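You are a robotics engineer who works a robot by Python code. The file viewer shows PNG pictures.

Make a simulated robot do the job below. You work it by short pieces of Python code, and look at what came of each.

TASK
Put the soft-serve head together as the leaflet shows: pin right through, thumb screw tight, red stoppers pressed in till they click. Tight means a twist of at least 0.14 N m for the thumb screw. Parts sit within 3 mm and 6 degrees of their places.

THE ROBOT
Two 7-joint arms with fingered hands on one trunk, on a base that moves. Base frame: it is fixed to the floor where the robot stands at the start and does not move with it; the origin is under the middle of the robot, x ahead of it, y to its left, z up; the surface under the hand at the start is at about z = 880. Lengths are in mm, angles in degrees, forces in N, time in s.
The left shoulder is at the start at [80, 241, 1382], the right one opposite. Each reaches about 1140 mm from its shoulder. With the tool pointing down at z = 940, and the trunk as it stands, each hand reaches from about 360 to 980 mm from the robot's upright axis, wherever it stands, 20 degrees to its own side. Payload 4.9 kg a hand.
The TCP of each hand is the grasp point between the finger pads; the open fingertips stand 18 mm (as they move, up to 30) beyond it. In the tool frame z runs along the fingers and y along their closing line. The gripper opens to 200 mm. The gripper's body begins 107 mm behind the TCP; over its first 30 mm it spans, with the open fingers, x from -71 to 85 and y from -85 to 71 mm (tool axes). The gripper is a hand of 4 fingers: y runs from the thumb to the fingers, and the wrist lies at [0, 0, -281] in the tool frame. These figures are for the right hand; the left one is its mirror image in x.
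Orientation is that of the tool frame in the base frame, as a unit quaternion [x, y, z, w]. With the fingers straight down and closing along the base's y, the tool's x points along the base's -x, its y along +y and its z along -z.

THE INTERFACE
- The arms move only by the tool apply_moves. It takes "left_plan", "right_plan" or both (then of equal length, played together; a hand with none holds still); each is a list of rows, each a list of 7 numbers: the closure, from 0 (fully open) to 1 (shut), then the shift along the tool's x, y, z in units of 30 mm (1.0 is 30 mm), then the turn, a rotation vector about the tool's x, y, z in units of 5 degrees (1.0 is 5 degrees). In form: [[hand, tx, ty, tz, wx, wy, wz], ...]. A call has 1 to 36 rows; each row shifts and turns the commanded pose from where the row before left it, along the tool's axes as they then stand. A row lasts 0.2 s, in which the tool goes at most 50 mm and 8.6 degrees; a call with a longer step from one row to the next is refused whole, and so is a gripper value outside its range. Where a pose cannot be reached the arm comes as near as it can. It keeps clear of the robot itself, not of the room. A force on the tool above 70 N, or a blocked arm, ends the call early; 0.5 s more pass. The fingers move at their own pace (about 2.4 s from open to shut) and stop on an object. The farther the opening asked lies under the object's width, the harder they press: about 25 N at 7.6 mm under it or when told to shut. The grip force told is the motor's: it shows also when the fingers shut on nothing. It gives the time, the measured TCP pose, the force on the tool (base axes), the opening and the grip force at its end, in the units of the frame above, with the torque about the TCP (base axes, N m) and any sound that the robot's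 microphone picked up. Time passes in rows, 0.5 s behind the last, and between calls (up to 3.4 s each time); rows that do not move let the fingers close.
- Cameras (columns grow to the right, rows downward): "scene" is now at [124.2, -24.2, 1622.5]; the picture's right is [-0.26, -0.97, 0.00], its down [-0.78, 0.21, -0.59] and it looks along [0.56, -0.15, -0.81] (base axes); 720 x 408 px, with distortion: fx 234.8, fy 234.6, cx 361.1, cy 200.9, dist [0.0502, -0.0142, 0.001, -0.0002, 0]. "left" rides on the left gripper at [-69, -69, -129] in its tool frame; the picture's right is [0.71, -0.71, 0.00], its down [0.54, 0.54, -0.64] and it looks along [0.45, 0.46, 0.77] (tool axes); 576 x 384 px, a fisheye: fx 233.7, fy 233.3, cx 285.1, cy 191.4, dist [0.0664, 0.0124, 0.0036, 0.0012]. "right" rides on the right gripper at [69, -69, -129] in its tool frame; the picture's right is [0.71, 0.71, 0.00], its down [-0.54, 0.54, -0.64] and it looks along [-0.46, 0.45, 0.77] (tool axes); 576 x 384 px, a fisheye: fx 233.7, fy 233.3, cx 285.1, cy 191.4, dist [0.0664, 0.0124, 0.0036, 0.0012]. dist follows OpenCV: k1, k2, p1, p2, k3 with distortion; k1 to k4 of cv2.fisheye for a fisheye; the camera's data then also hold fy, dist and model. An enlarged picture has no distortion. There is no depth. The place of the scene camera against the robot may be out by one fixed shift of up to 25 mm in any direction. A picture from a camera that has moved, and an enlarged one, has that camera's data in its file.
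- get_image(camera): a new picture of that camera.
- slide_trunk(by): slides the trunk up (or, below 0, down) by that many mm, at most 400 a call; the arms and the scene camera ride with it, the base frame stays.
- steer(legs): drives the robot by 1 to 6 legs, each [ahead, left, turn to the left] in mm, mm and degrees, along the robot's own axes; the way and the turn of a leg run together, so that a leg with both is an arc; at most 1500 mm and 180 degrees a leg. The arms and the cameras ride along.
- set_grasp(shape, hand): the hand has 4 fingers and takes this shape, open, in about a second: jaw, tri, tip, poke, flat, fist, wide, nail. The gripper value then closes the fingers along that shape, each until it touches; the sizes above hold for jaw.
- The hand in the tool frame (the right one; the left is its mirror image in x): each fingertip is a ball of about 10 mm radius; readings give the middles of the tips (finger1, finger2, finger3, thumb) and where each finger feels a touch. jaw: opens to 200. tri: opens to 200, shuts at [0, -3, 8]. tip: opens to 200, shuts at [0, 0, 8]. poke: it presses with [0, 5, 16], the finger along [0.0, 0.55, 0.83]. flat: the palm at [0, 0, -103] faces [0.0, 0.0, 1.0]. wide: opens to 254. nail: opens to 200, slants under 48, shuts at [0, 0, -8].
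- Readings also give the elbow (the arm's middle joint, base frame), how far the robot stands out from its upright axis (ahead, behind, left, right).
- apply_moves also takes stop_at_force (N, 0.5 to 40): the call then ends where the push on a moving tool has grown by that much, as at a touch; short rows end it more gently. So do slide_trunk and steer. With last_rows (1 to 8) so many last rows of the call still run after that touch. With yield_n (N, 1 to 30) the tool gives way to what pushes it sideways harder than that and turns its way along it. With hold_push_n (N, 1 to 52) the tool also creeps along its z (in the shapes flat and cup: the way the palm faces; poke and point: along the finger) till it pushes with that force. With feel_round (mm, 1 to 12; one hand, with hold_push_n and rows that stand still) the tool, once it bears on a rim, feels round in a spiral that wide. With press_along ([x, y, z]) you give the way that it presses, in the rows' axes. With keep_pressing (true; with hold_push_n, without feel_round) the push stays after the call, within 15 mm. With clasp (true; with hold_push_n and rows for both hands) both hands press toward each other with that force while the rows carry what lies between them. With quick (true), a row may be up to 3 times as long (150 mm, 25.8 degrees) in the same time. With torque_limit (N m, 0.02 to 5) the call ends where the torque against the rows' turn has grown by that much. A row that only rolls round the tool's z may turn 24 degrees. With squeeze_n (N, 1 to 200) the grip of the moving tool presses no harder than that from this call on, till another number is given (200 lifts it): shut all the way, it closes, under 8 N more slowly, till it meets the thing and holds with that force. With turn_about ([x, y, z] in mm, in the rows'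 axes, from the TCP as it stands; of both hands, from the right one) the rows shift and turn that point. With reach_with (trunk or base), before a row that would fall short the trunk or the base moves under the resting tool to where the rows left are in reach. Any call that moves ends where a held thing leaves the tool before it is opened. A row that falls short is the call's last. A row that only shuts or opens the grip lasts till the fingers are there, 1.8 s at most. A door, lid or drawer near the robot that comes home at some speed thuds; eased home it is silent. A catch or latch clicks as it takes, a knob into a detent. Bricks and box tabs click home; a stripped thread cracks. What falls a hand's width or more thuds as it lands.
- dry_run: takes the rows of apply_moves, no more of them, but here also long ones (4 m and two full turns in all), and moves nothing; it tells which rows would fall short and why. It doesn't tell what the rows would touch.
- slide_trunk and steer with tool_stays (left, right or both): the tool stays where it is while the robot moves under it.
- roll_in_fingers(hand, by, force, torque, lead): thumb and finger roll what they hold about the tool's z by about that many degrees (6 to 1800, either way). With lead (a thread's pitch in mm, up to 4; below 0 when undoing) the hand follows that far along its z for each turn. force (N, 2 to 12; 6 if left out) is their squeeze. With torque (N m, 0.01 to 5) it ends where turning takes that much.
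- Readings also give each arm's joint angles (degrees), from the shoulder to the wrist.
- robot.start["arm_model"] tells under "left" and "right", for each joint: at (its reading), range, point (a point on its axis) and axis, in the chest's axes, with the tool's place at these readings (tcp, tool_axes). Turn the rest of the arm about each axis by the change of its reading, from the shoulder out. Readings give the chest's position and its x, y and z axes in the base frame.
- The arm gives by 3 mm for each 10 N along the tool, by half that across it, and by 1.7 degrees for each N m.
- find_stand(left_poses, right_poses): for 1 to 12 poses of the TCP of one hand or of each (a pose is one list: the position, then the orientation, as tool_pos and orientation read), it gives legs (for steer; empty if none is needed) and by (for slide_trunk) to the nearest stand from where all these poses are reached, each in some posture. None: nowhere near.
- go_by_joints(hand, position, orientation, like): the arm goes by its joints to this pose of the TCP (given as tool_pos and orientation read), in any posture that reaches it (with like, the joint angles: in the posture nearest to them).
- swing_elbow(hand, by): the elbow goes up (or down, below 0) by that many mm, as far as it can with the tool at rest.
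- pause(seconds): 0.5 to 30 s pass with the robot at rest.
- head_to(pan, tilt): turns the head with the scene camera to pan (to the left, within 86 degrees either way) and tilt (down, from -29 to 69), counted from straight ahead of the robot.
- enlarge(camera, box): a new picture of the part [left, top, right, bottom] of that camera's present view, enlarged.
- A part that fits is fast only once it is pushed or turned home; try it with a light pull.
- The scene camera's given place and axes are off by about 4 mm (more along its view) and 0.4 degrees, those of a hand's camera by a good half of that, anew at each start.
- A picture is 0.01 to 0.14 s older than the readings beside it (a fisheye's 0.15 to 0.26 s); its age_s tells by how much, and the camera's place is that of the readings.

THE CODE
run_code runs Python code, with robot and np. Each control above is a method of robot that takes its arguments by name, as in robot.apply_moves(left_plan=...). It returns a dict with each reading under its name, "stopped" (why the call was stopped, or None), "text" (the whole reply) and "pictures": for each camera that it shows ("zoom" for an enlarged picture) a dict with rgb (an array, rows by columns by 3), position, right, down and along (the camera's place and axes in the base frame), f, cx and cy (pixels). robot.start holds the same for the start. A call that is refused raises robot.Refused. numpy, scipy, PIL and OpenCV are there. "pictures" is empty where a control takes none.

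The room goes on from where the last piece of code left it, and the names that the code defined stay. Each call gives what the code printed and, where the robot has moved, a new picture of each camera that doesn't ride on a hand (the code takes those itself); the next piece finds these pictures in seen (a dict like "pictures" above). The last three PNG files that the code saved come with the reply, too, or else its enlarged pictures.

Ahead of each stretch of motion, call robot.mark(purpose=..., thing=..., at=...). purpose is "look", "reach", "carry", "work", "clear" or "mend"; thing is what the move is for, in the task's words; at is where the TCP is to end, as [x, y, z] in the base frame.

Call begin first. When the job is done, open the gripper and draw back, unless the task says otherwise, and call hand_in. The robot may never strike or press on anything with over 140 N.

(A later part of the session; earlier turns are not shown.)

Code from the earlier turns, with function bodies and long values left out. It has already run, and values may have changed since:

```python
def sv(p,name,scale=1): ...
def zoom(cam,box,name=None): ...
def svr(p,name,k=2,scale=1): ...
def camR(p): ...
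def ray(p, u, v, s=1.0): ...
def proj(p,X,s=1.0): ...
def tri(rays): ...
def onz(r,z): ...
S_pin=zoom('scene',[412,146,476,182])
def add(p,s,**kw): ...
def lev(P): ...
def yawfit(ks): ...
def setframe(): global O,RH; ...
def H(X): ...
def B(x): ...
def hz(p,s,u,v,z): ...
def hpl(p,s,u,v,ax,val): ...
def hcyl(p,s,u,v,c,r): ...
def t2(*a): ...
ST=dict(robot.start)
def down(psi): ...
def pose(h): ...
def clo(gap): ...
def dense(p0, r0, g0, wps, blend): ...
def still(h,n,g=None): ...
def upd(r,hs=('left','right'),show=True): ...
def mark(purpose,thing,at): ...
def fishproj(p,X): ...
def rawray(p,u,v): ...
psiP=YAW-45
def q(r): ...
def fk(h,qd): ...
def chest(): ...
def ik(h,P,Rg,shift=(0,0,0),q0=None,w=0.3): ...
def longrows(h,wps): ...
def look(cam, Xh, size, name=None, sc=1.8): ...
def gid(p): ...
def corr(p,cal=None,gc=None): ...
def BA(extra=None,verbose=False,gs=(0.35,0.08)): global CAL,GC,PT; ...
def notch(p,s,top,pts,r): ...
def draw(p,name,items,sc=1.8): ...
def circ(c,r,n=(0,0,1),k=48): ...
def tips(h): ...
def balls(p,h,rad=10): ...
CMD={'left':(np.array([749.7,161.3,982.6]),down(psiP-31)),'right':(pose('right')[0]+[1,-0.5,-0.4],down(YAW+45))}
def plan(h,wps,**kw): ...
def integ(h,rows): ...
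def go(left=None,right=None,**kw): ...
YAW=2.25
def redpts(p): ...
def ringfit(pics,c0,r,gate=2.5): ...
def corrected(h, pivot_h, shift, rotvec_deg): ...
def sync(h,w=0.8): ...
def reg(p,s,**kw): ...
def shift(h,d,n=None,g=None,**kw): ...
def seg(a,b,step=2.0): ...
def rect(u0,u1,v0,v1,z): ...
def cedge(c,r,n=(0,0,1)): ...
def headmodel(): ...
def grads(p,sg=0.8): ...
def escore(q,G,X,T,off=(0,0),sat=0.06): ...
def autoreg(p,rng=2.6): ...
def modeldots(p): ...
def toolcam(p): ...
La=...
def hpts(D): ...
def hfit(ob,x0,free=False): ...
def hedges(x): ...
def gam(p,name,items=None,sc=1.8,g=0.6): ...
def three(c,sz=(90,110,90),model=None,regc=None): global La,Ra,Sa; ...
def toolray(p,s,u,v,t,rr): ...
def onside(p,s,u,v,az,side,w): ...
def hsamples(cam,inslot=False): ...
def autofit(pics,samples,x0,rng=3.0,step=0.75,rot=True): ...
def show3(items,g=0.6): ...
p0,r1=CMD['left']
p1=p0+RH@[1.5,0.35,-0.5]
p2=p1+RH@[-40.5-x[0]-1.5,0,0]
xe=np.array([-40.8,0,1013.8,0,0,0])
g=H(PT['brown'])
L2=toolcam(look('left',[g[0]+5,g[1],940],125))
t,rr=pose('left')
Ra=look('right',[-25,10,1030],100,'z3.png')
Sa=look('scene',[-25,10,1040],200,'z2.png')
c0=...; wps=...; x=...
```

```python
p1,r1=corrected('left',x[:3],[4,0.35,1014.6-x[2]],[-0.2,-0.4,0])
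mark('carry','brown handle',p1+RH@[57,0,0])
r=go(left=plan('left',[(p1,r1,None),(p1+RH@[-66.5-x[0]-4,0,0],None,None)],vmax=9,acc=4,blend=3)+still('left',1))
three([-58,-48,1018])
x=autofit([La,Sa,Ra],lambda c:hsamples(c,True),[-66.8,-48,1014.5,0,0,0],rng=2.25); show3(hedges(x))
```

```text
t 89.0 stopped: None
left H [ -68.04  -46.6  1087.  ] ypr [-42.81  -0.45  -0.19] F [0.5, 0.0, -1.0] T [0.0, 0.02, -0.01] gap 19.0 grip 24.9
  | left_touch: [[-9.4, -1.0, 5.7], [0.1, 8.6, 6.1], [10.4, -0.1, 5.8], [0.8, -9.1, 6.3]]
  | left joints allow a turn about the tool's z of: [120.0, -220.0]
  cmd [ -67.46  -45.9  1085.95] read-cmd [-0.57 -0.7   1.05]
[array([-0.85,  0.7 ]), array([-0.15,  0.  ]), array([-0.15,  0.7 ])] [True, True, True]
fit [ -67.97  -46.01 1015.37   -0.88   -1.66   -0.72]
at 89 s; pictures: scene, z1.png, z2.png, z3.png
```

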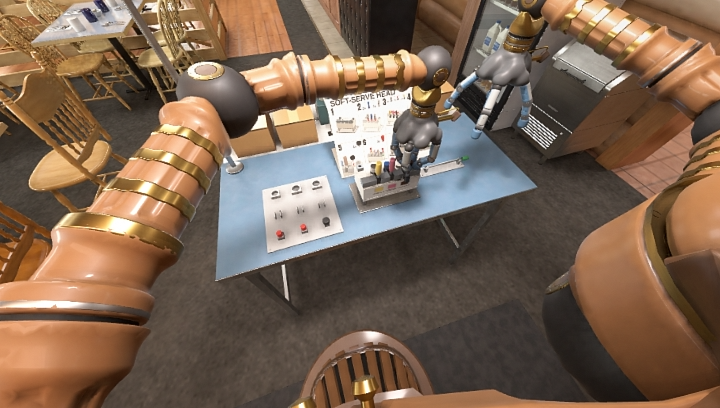

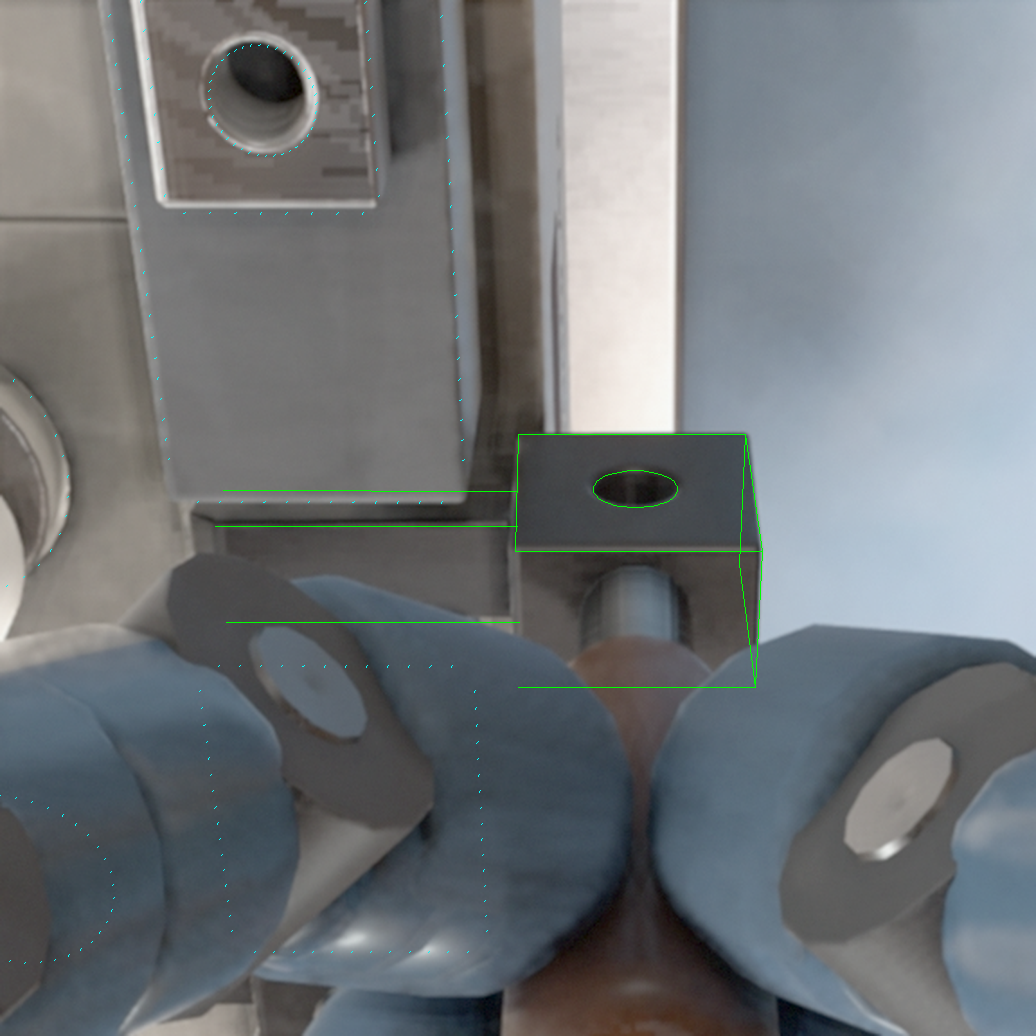

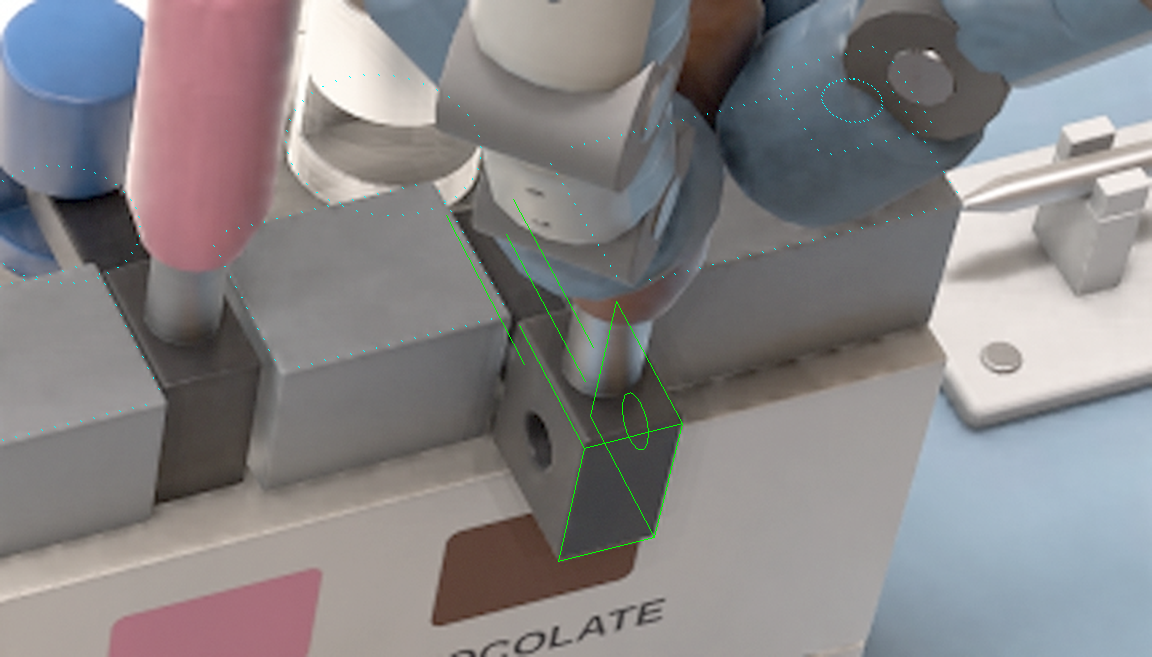

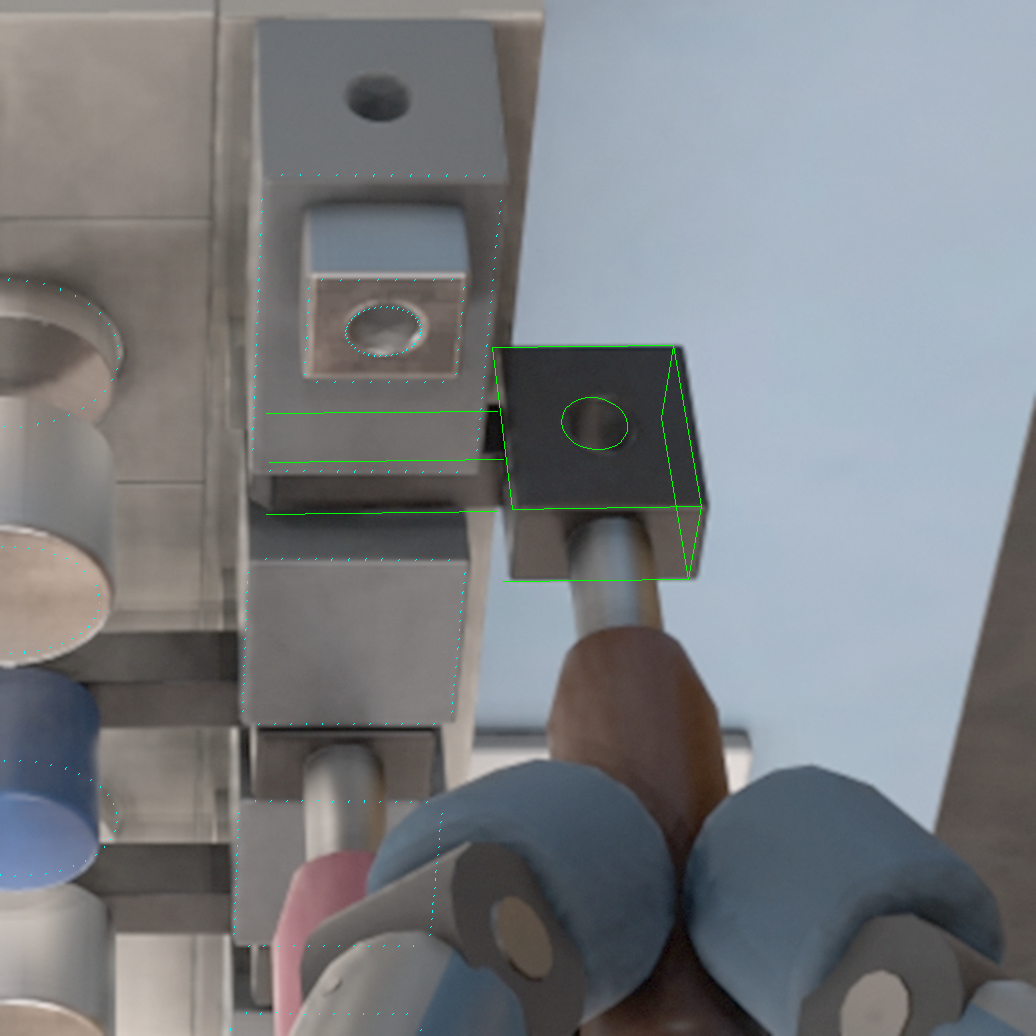

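```python
r=go(left=shift('left',[2.0,-2.0,-0.9],n=2)+still('left',1))
three([-58,-48,1018])
x=autofit([La,Sa,Ra],lambda c:hsamples(c,True),[-66,-48,1014.5,0,0,0],rng=2.25,rot=False); show3(hedges(x))
```

```text
t 89.7 stopped: None
left H [ -65.87  -49.99 1084.5 ] ypr [-42.71  -0.4   -0.09] F [-0.4, 0.3, -1.0] T [0.02, 0.01, -0.02] gap 19.0 grip 24.6
  | left_touch: [[-9.1, -0.6, 6.1], [0.1, 8.6, 6.3], [9.8, -0.7, 5.6], [-0.5, -9.0, 6.0]]
  | left joints allow a turn about the tool's z of: [120.0, -220.0]
  cmd [ -65.46  -47.9  1085.05] read-cmd [-0.41 -2.09 -0.55]
[array([2.4 , 1.45]), array([-0.15,  0.  ]), array([-0.15,  0.6 ])] [True, True, True]
fit [ -64.33  -48.19 1013.96    0.      0.      0.  ]
at 90 s; pictures: scene, z1.png, z2.png, z3.png
```

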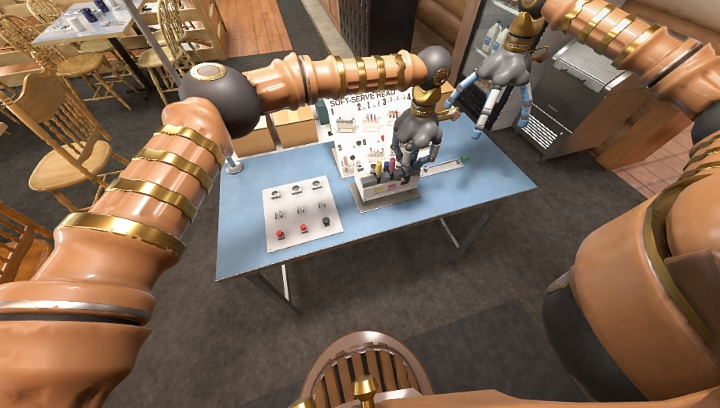

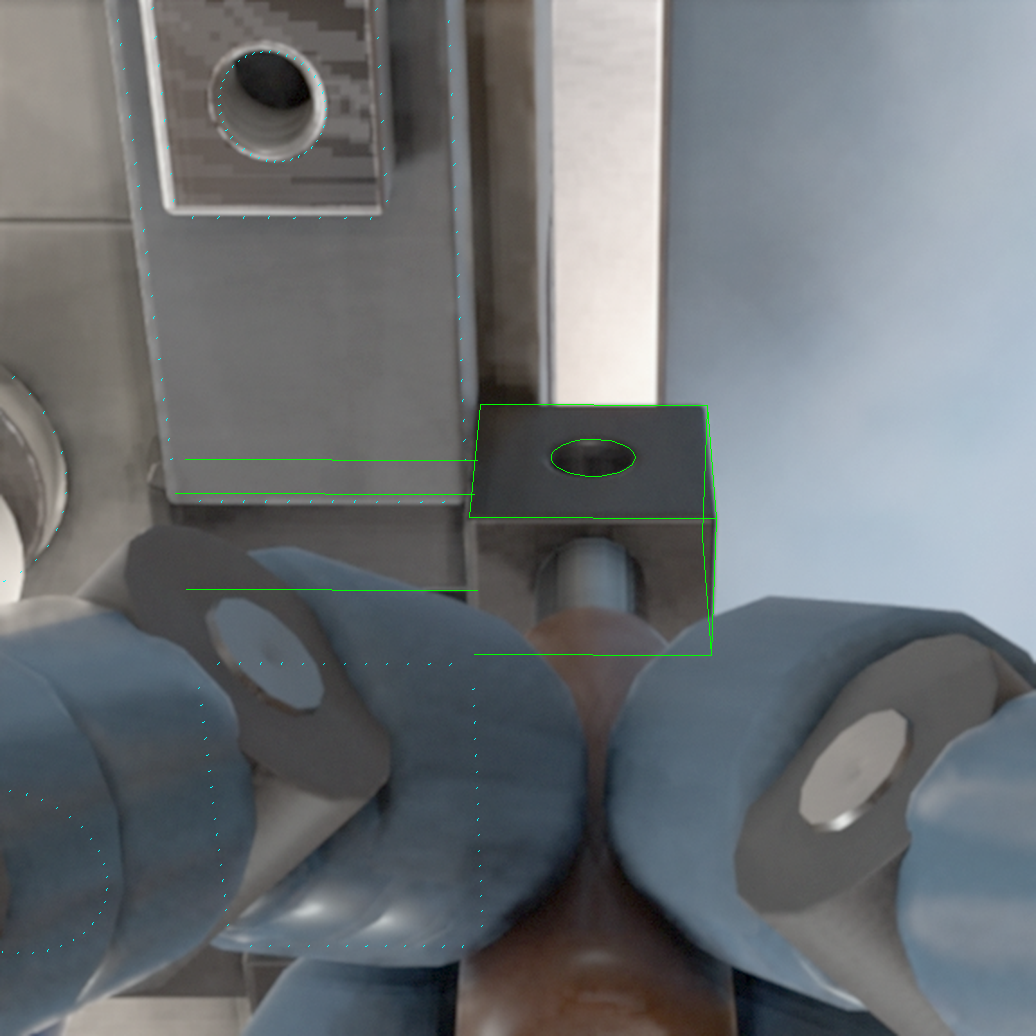

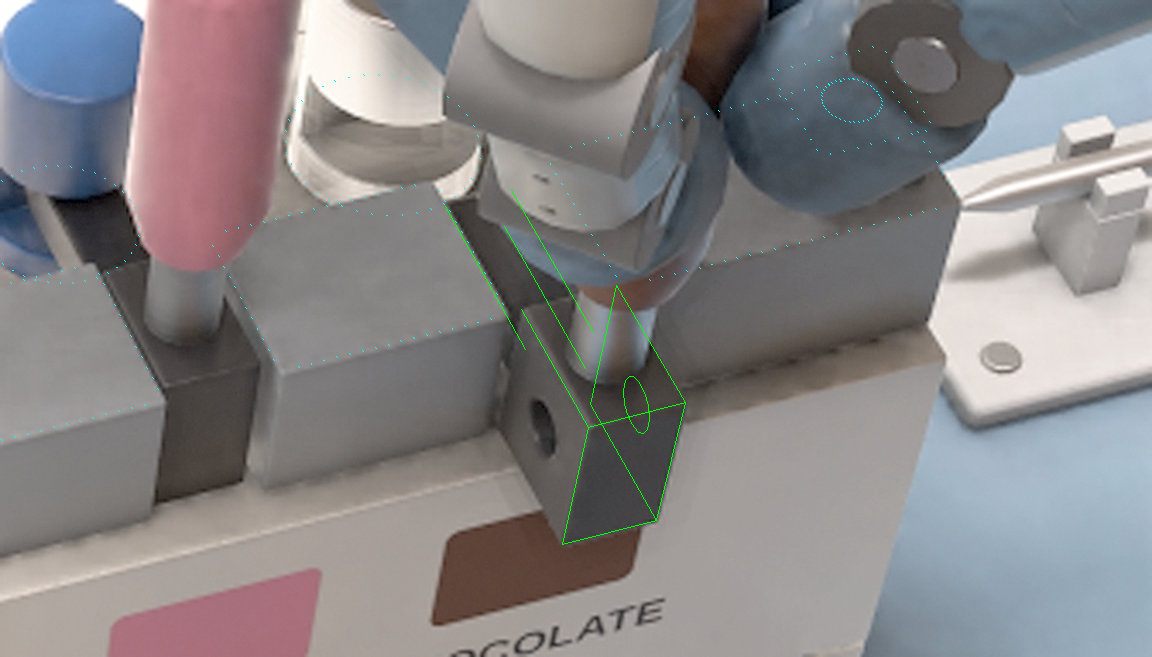

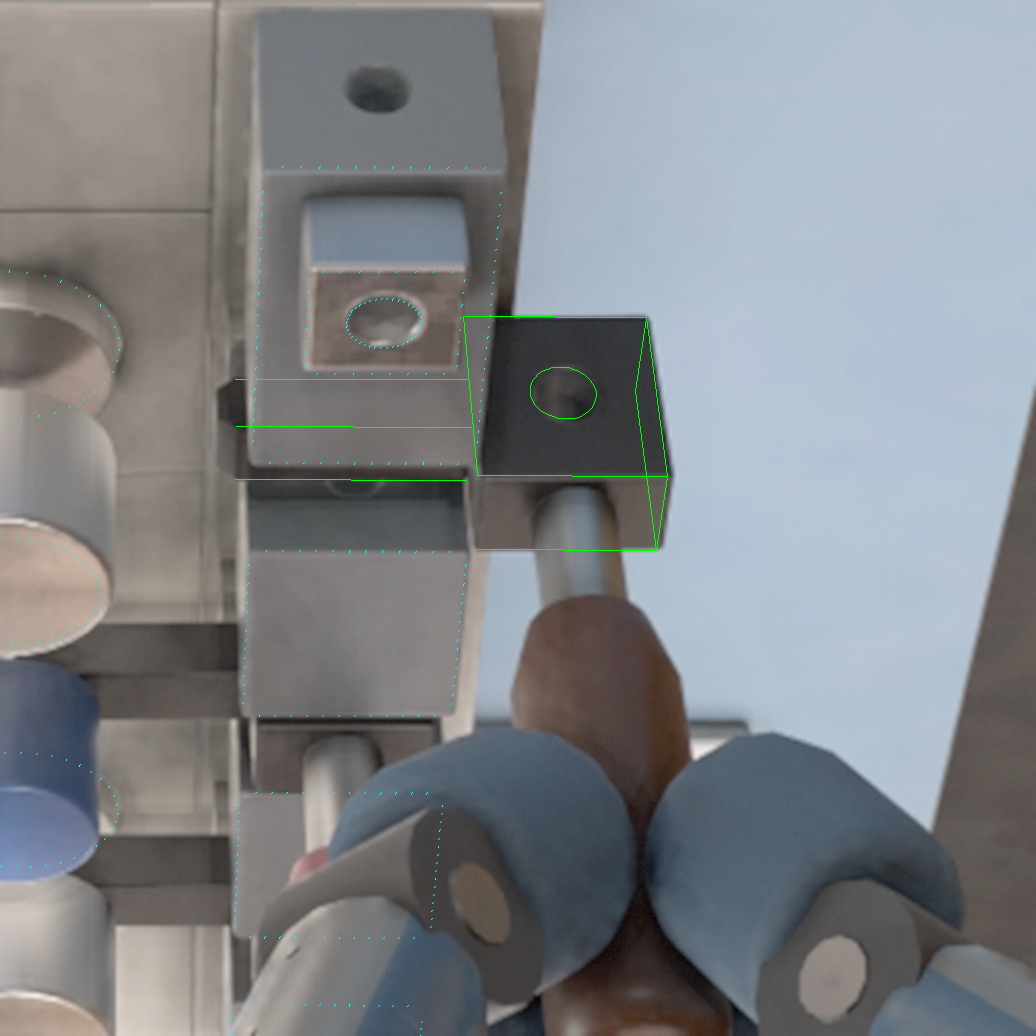

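```python
p0,r1=CMD['left']; p2=p0+RH@[-40.5-x[0],0.1,0]
r=go(left=plan('left',[(p2,None,None)],vmax=4.5,acc=2,vend=1.5)+still('left',2),stop_at_force=2.0)
xe=np.array([-40.8,-47.9,1013.8,0,0,0])
three([-35,-48,1018],model=hedges(xe))
```

```text
t 91.5 stopped: None
left H [ -41.73  -49.43 1086.9 ] ypr [-42.71  -0.4   -0.09] F [0.1, -0.6, -0.7] T [0.02, 0.04, 0.03] gap 19.0 grip 25.2
  | left_mean force: [0.48, 0.03, -1.12]
  | left_touch: [[-8.8, 0.6, 6.6], [-0.7, 9.2, 6.2], [9.8, 0.5, 5.7], [0.6, -8.8, 6.2]]
  | right_mean force: [0.23, 0.2, -0.21]
  | left joints allow a turn about the tool's z of: [120.0, -220.0]
  cmd [ -41.63  -47.8  1085.05] read-cmd [-0.1  -1.63  1.85]
[array([ 1. , -0.4]), array([0.05, 0.15]), array([0.15, 0.6 ])] [True, True, True]
at 92 s; pictures: scene, z1.png, z2.png, z3.png
```

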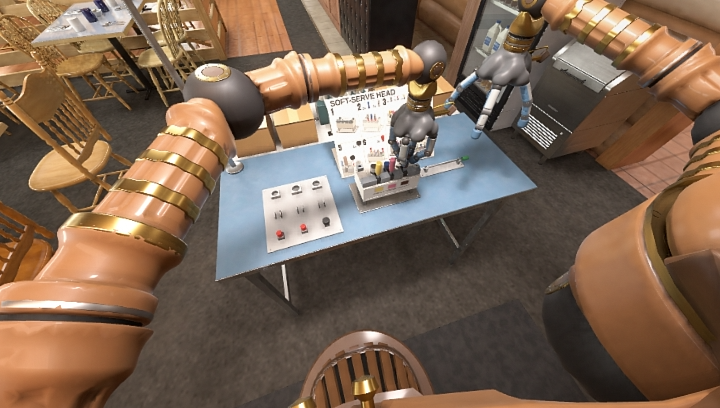

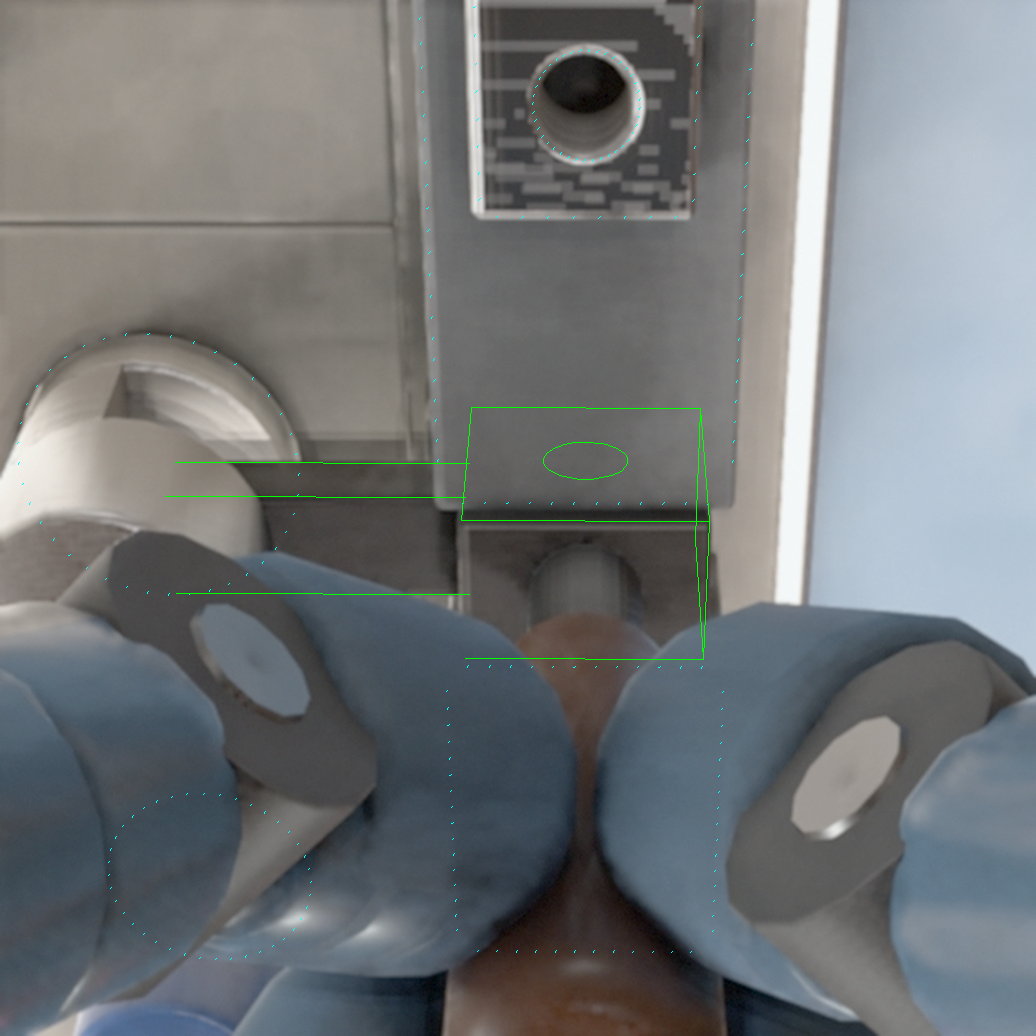

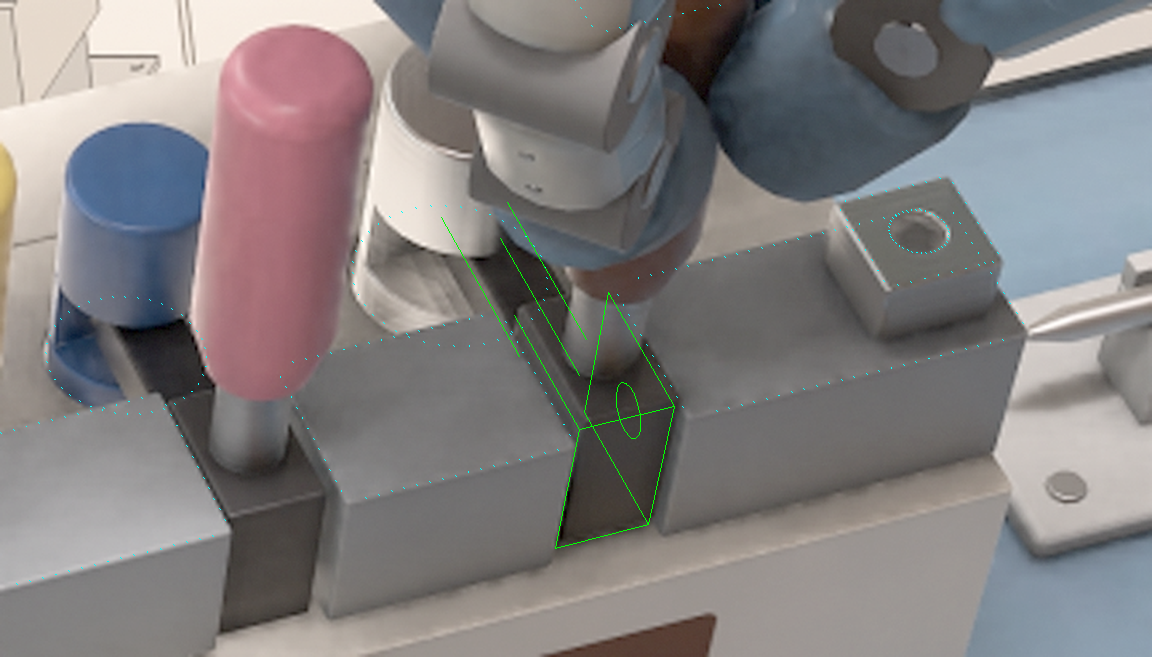

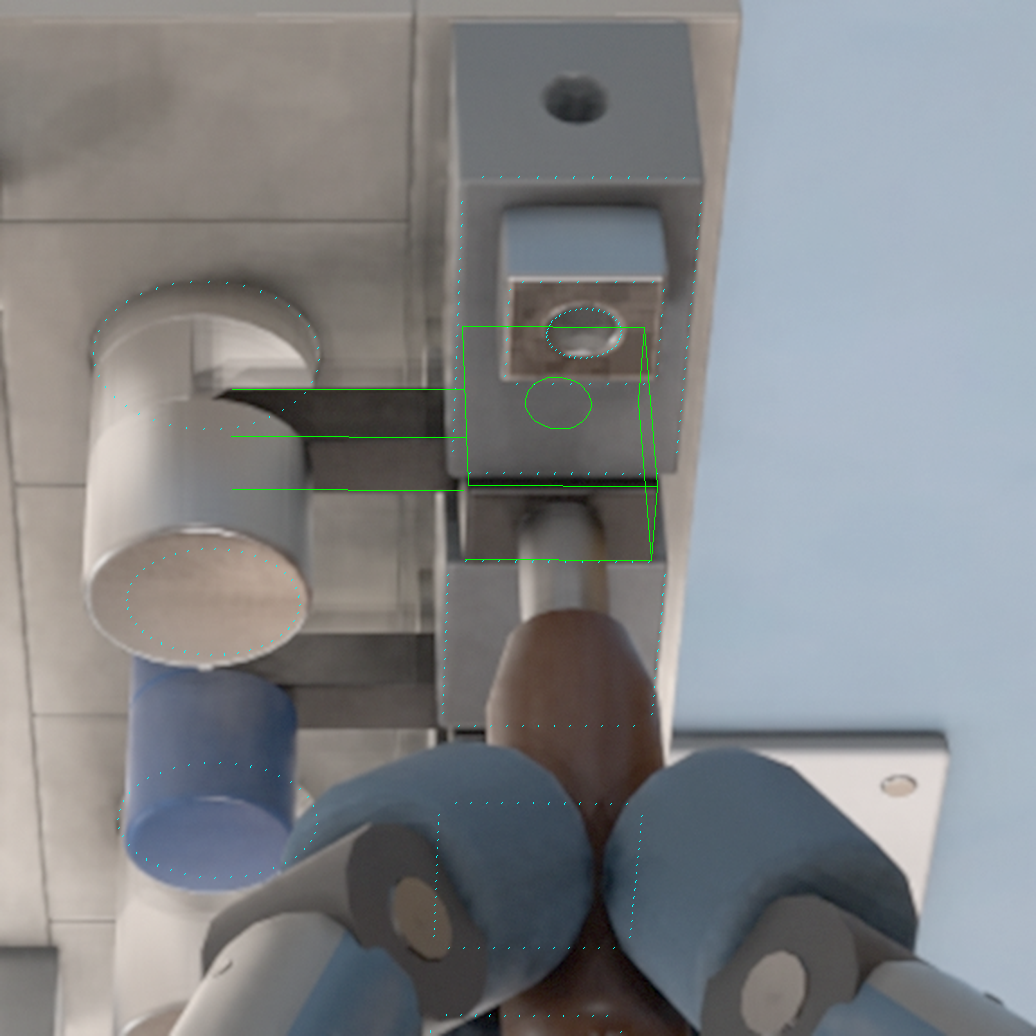

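```python
Rk=look('right',[40,-385,908],130,'z1.png'); Sk=look('scene',[40,-385,908],130,'z2.png'); Rt=look('right',[40,-205,908],130,'z3.png')
```

```text
at 92 s; pictures: z1.png, z2.png, z3.png
```

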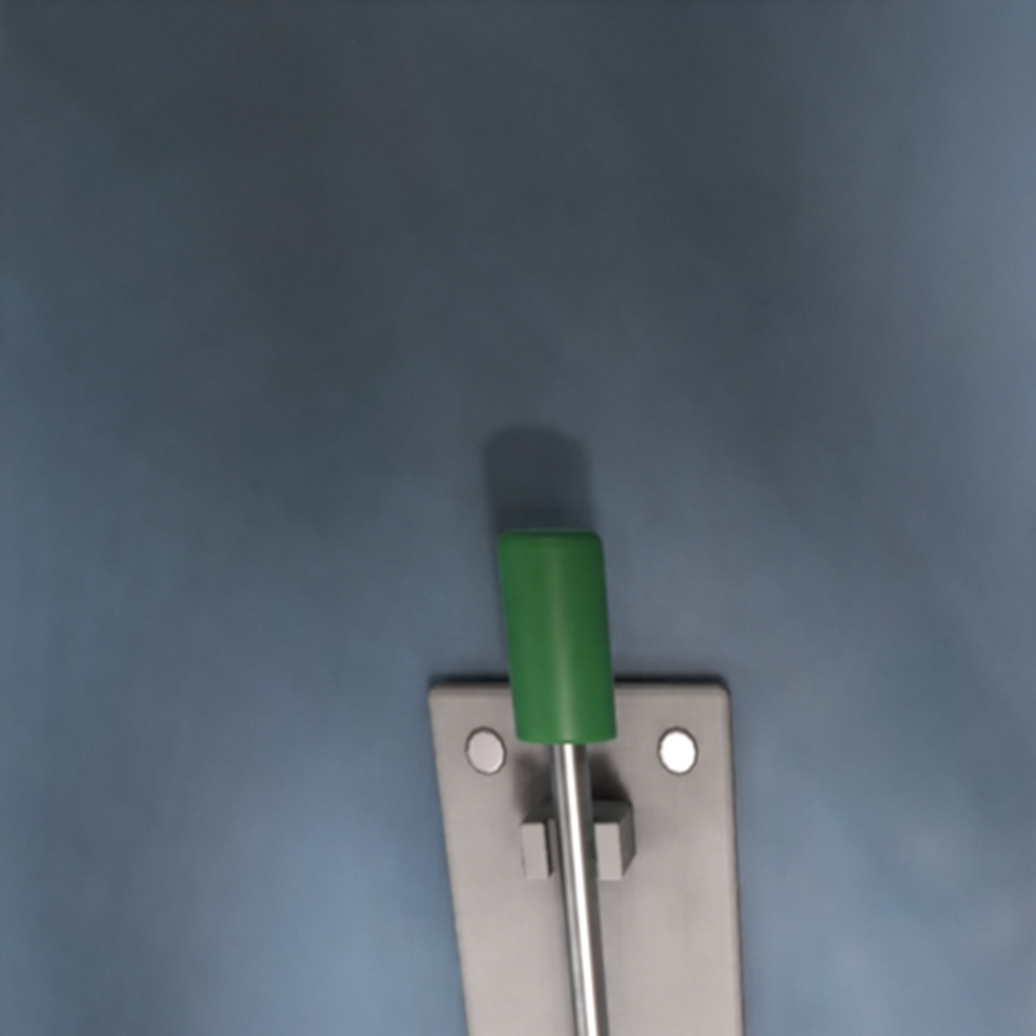

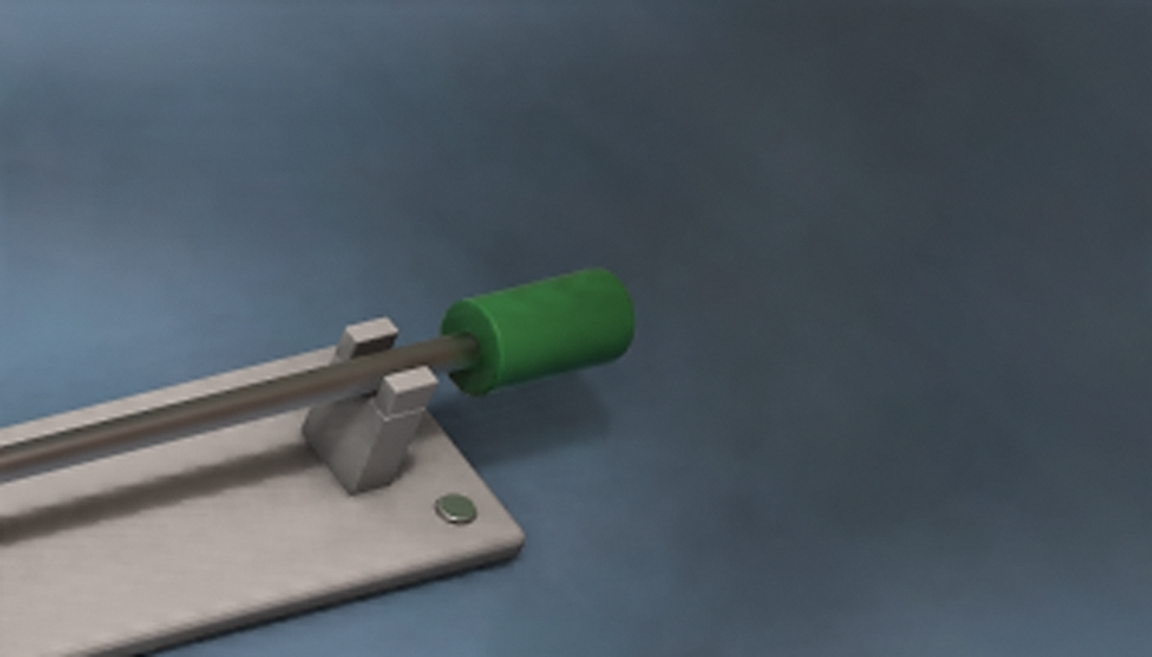

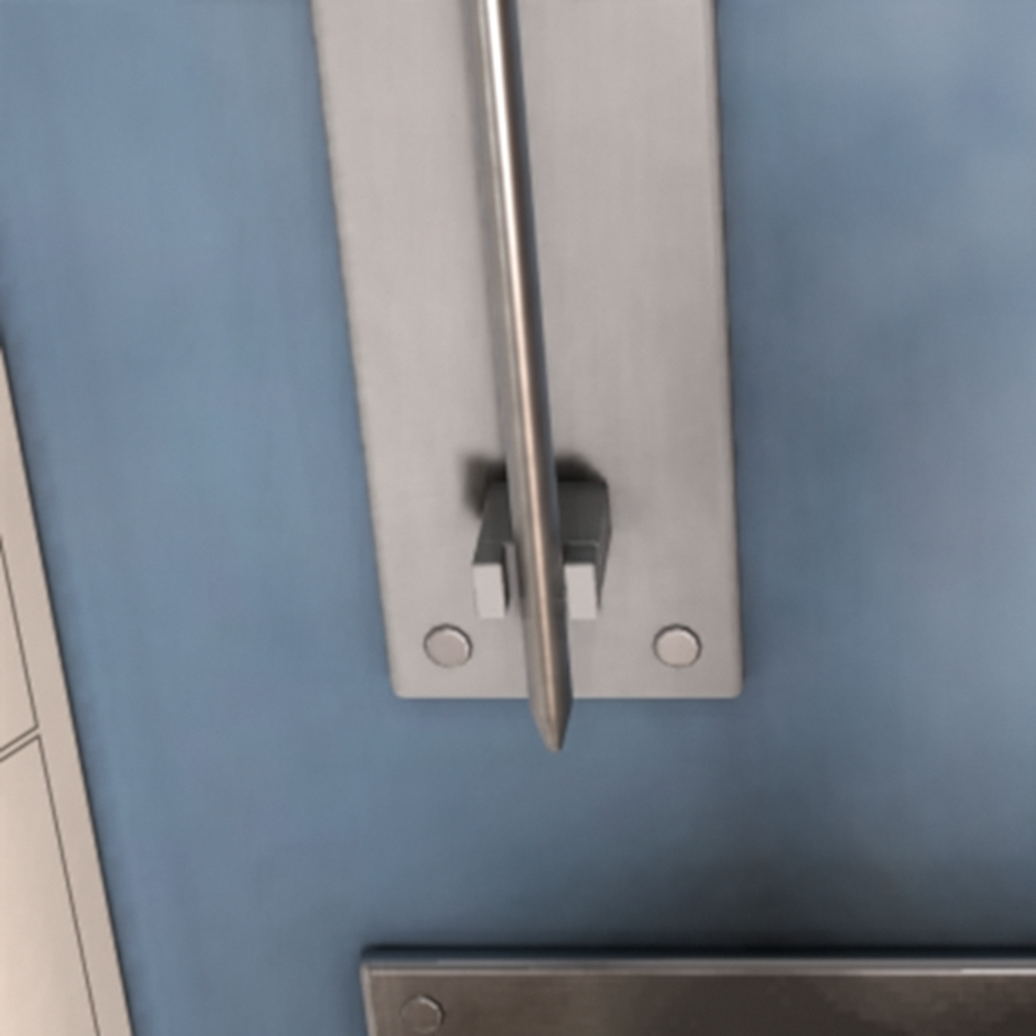

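```python
print('plate screw',t2((Rk,1.8,678,751),(Sk,1.6,455,508)))
print('knob inner centre',t2((Rk,1.8,567,739),(Sk,1.6,473,347)))
print('front post top',t2((Rk,1.8,609,851),(Sk,1.6,411,379)),'back post',t2((Rk,1.8,537,851),(Sk,1.6,371,329)))
print('tip',t2((Rt,1.8,556,751),(S_pin,1.6,178,417)))
zp=908.5
for uv in[(499,537),(601,537),(517,739),(616,739),(552,770),(588,770),(595,823),(622,823),(522,823)]: print(uv,hz(Rk,1.8,*uv,zp))
print(hz(Rk,1.8,550,530,zp+7),hz(Rt,1.8,556,751,zp),hz(Rt,1.8,526,680,zp),hz(Rt,1.8,572,680,zp),hz(Rt,1.8,550,712,zp))
print('hole h5',hpl(Ra,1.8,575,98,1,-104.5),hpl(Ra,1.8,543,98,1,-104.5),hpl(Ra,1.8,608,98,1,-104.5))
```

```text
plate screw (array([  25.12, -360.66,  887.75]), [0.11, 0.11])
knob inner centre (array([  40.26, -364.71,  909.13]), [0.27, 0.27])
front post top (array([  34.99, -349.65,  911.15]), [0.06, 0.06]) back post (array([  46.77, -349.53,  911.28]), [0.26, 0.26])
tip (array([  39.63, -175.06,  909.83]), [0.3, 0.3])
(499, 537) [  48.23 -389.77  908.5 ]
(601, 537) [  32.91 -389.8   908.5 ]
(517, 739) [  48.46 -364.47  908.5 ]
(616, 739) [  32.82 -364.5   908.5 ]
(552, 770) [  43.37 -360.37  908.5 ]
(588, 770) [  37.63 -360.38  908.5 ]
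(595, 823) [  37.18 -353.19  908.5 ]
(622, 823) [  32.82 -353.2   908.5 ]
(522, 823) [  48.97 -353.16  908.5 ]
[  39.54 -390.87  915.5 ] [  40.07 -174.08  908.5 ] [  43.3  -184.93  908.5 ] [  37.15 -184.94  908.5 ] [  40.45 -180.08  908.5 ]
hole h5 [ -40.52 -104.5  1013.29] [ -37.09 -104.5  1013.3 ] [ -44.05 -104.5  1013.28]
at 92 s; pictures: none, as the robot has not moved
```

```python
c0=H(CMD['left'][0])
mark('clear','brown handle',B(c0+[0,0,52]))
r=go(left=shift('left',[0,0,-1.5],n=1)+still('left',1)+still('left',2,clo(30)))
K=np.array([40.3,-378.5,917.0])
lrows=plan('left',[(B(c0+[0,0,52]),None,None)],acc=6)
mark('reach','pin',B(K))
rrows=plan('right',[(B(K+[0,0,90]),down(YAW+45),clo(38)),(B(K),None,None)],acc=8,vmax=34,blend=45)+still('right',1,clo(38))
print(len(rrows),robot.dry_run(right_plan=rrows)['text'][:60])
r=go(left=lrows,right=rrows)
R2=toolcam(look('right',[40,-372,909],100)); t,rr=pose('right')
gam(R2,'z1.png',balls(R2,'right')+[([t+rr.apply([0,0,8])],'yellow')])
Sk=look('scene',[40,-375,915],150); gam(Sk,'z2.png',balls(Sk,'right'),1.6)
Sa=look('scene',[-25,0,1040],220,'z3.png')
```

```text
t 93.4 stopped: None
left H [ -41.24  -49.75 1085.4 ] ypr [-42.82  -0.4   -0.09] F [-0.8, -0.8, 0.3] T [0.02, 0.02, -0.01] gap 29.5 grip 0.0
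  | left_mean force: [0.12, 0.18, -0.14]
  | right_mean force: [-0.28, -0.1, -0.13]
  | left joints allow a turn about the tool's z of: [120.0, -220.0]
  cmd [ -41.63  -47.8  1083.55] read-cmd [ 0.39 -1.95  1.85]
13 every row is in reach
right fingertips at the last pose, as 
t 96.5 stopped: None
left H [ -40.76  -47.77 1136.2 ] ypr [-42.82  -0.4   -0.09] F [0.1, 0.4, 1.0] T [-0.02, 0.01, 0.01] gap 30.6 grip 0.1
right H [  39.5  -376.47  917.5 ] ypr [47.29 -0.12 -0.3 ] F [0.1, -0.2, -0.1] T [0.0, 0.01, 0.01] gap 41.1 grip 0.0
  | left joints allow a turn about the tool's z of: [120.0, -230.0]
  | right joints allow a turn about the tool's z of: [320.0, -40.0]
  cmd [ -41.63  -47.8  1137.05] read-cmd [ 0.87  0.03 -0.85]
  cmd [  40.3 -378.5  917. ] read-cmd [-0.8   2.03  0.5 ]
at 96 s; pictures: scene, z1.png, z2.png, z3.png
```

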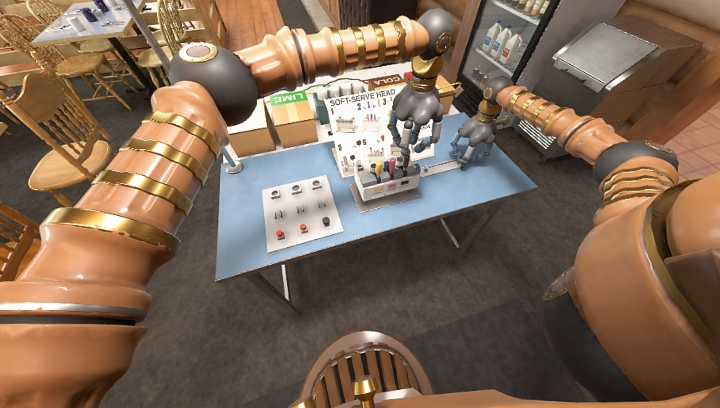

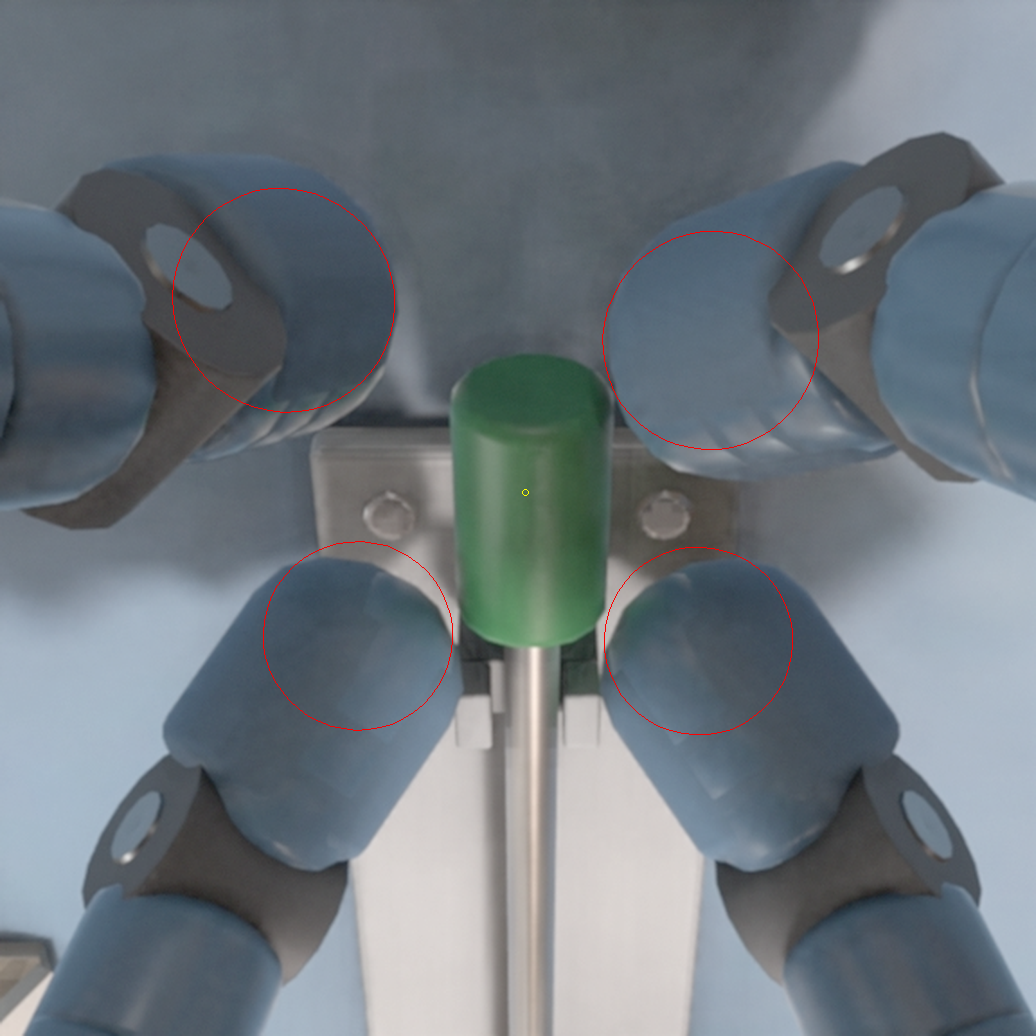

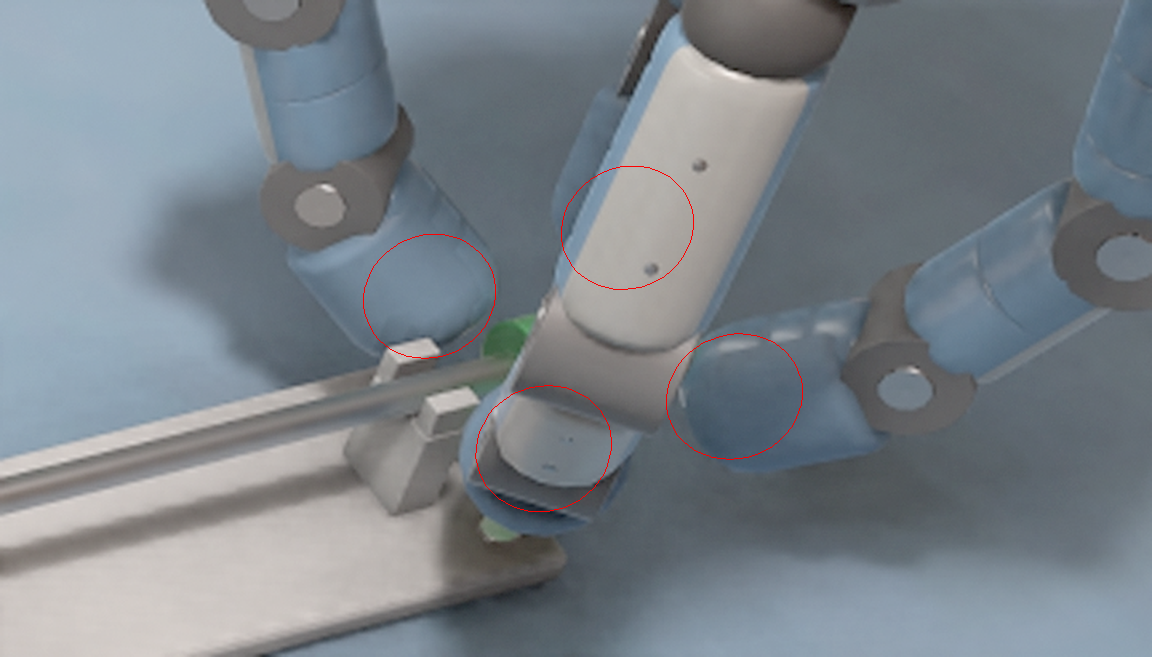

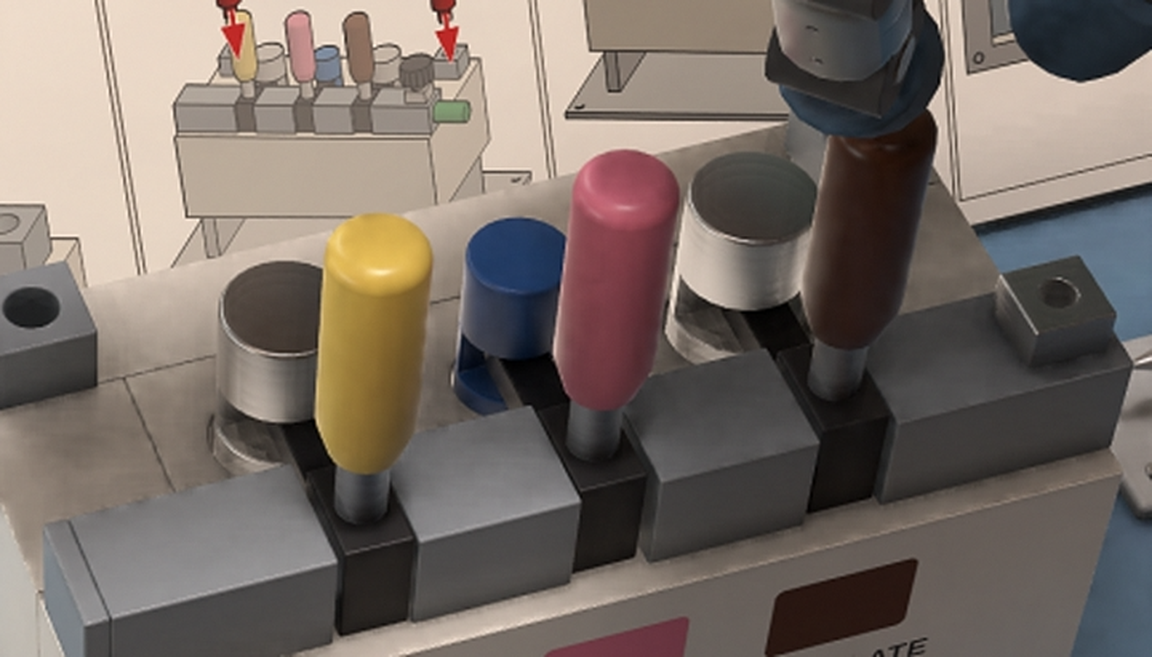

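```python
print(ST['right_fingertips'],hz(R2,1.8,532,395,909.2)-H(t))
r=go(right=shift('right',[-0.5,0.3,-1.0],n=1,g=clo(38))+still('right',3,clo(14)))
print(ST['right_fingertips'])
R2=toolcam(look('right',[40,-372,909],100)); t,rr=pose('right')
gam(R2,'z1.png',balls(R2,'right')+[([t+rr.apply([0,0,8])],'yellow')])
Sk=look('scene',[40,-290,915],300); gam(Sk,'z2.png',[],1.6)
```

```text
[[24.6, -0.2, 7.4], [0.0, 26.0, 6.9], [-24.9, -0.1, 6.7], [0.1, -31.0, 6.8]] [ -0.62 -11.2   -8.3 ]
t 98.0 stopped: None
right H [  38.68 -376.74  916.8 ] ypr [47.29 -0.12 -0.3 ] F [-1.6, 0.8, 0.1] T [-0.03, 0.0, 0.07] gap 35.0 grip 25.2
  | left_mean force: [0.04, 0.18, -0.27]
  | right_mean force: [-1.4, 0.3, 0.01]
  | right_touch: [[11.5, 1.1, 9.4], [1.2, 5.5, 6.5], [-6.2, 0.3, 10.1], [5.5, -15.4, 11.2]]
  | right joints allow a turn about the tool's z of: [320.0, -40.0]
  cmd [  39.8 -378.2  916. ] read-cmd [-1.12  1.46  0.8 ]
[[15.7, 3.6, 2.2], [1.8, 9.1, 0.3], [-10.2, -3.8, 1.7], [0.1, -18.6, 1.8]]
at 98 s; pictures: scene, z1.png, z2.png
```

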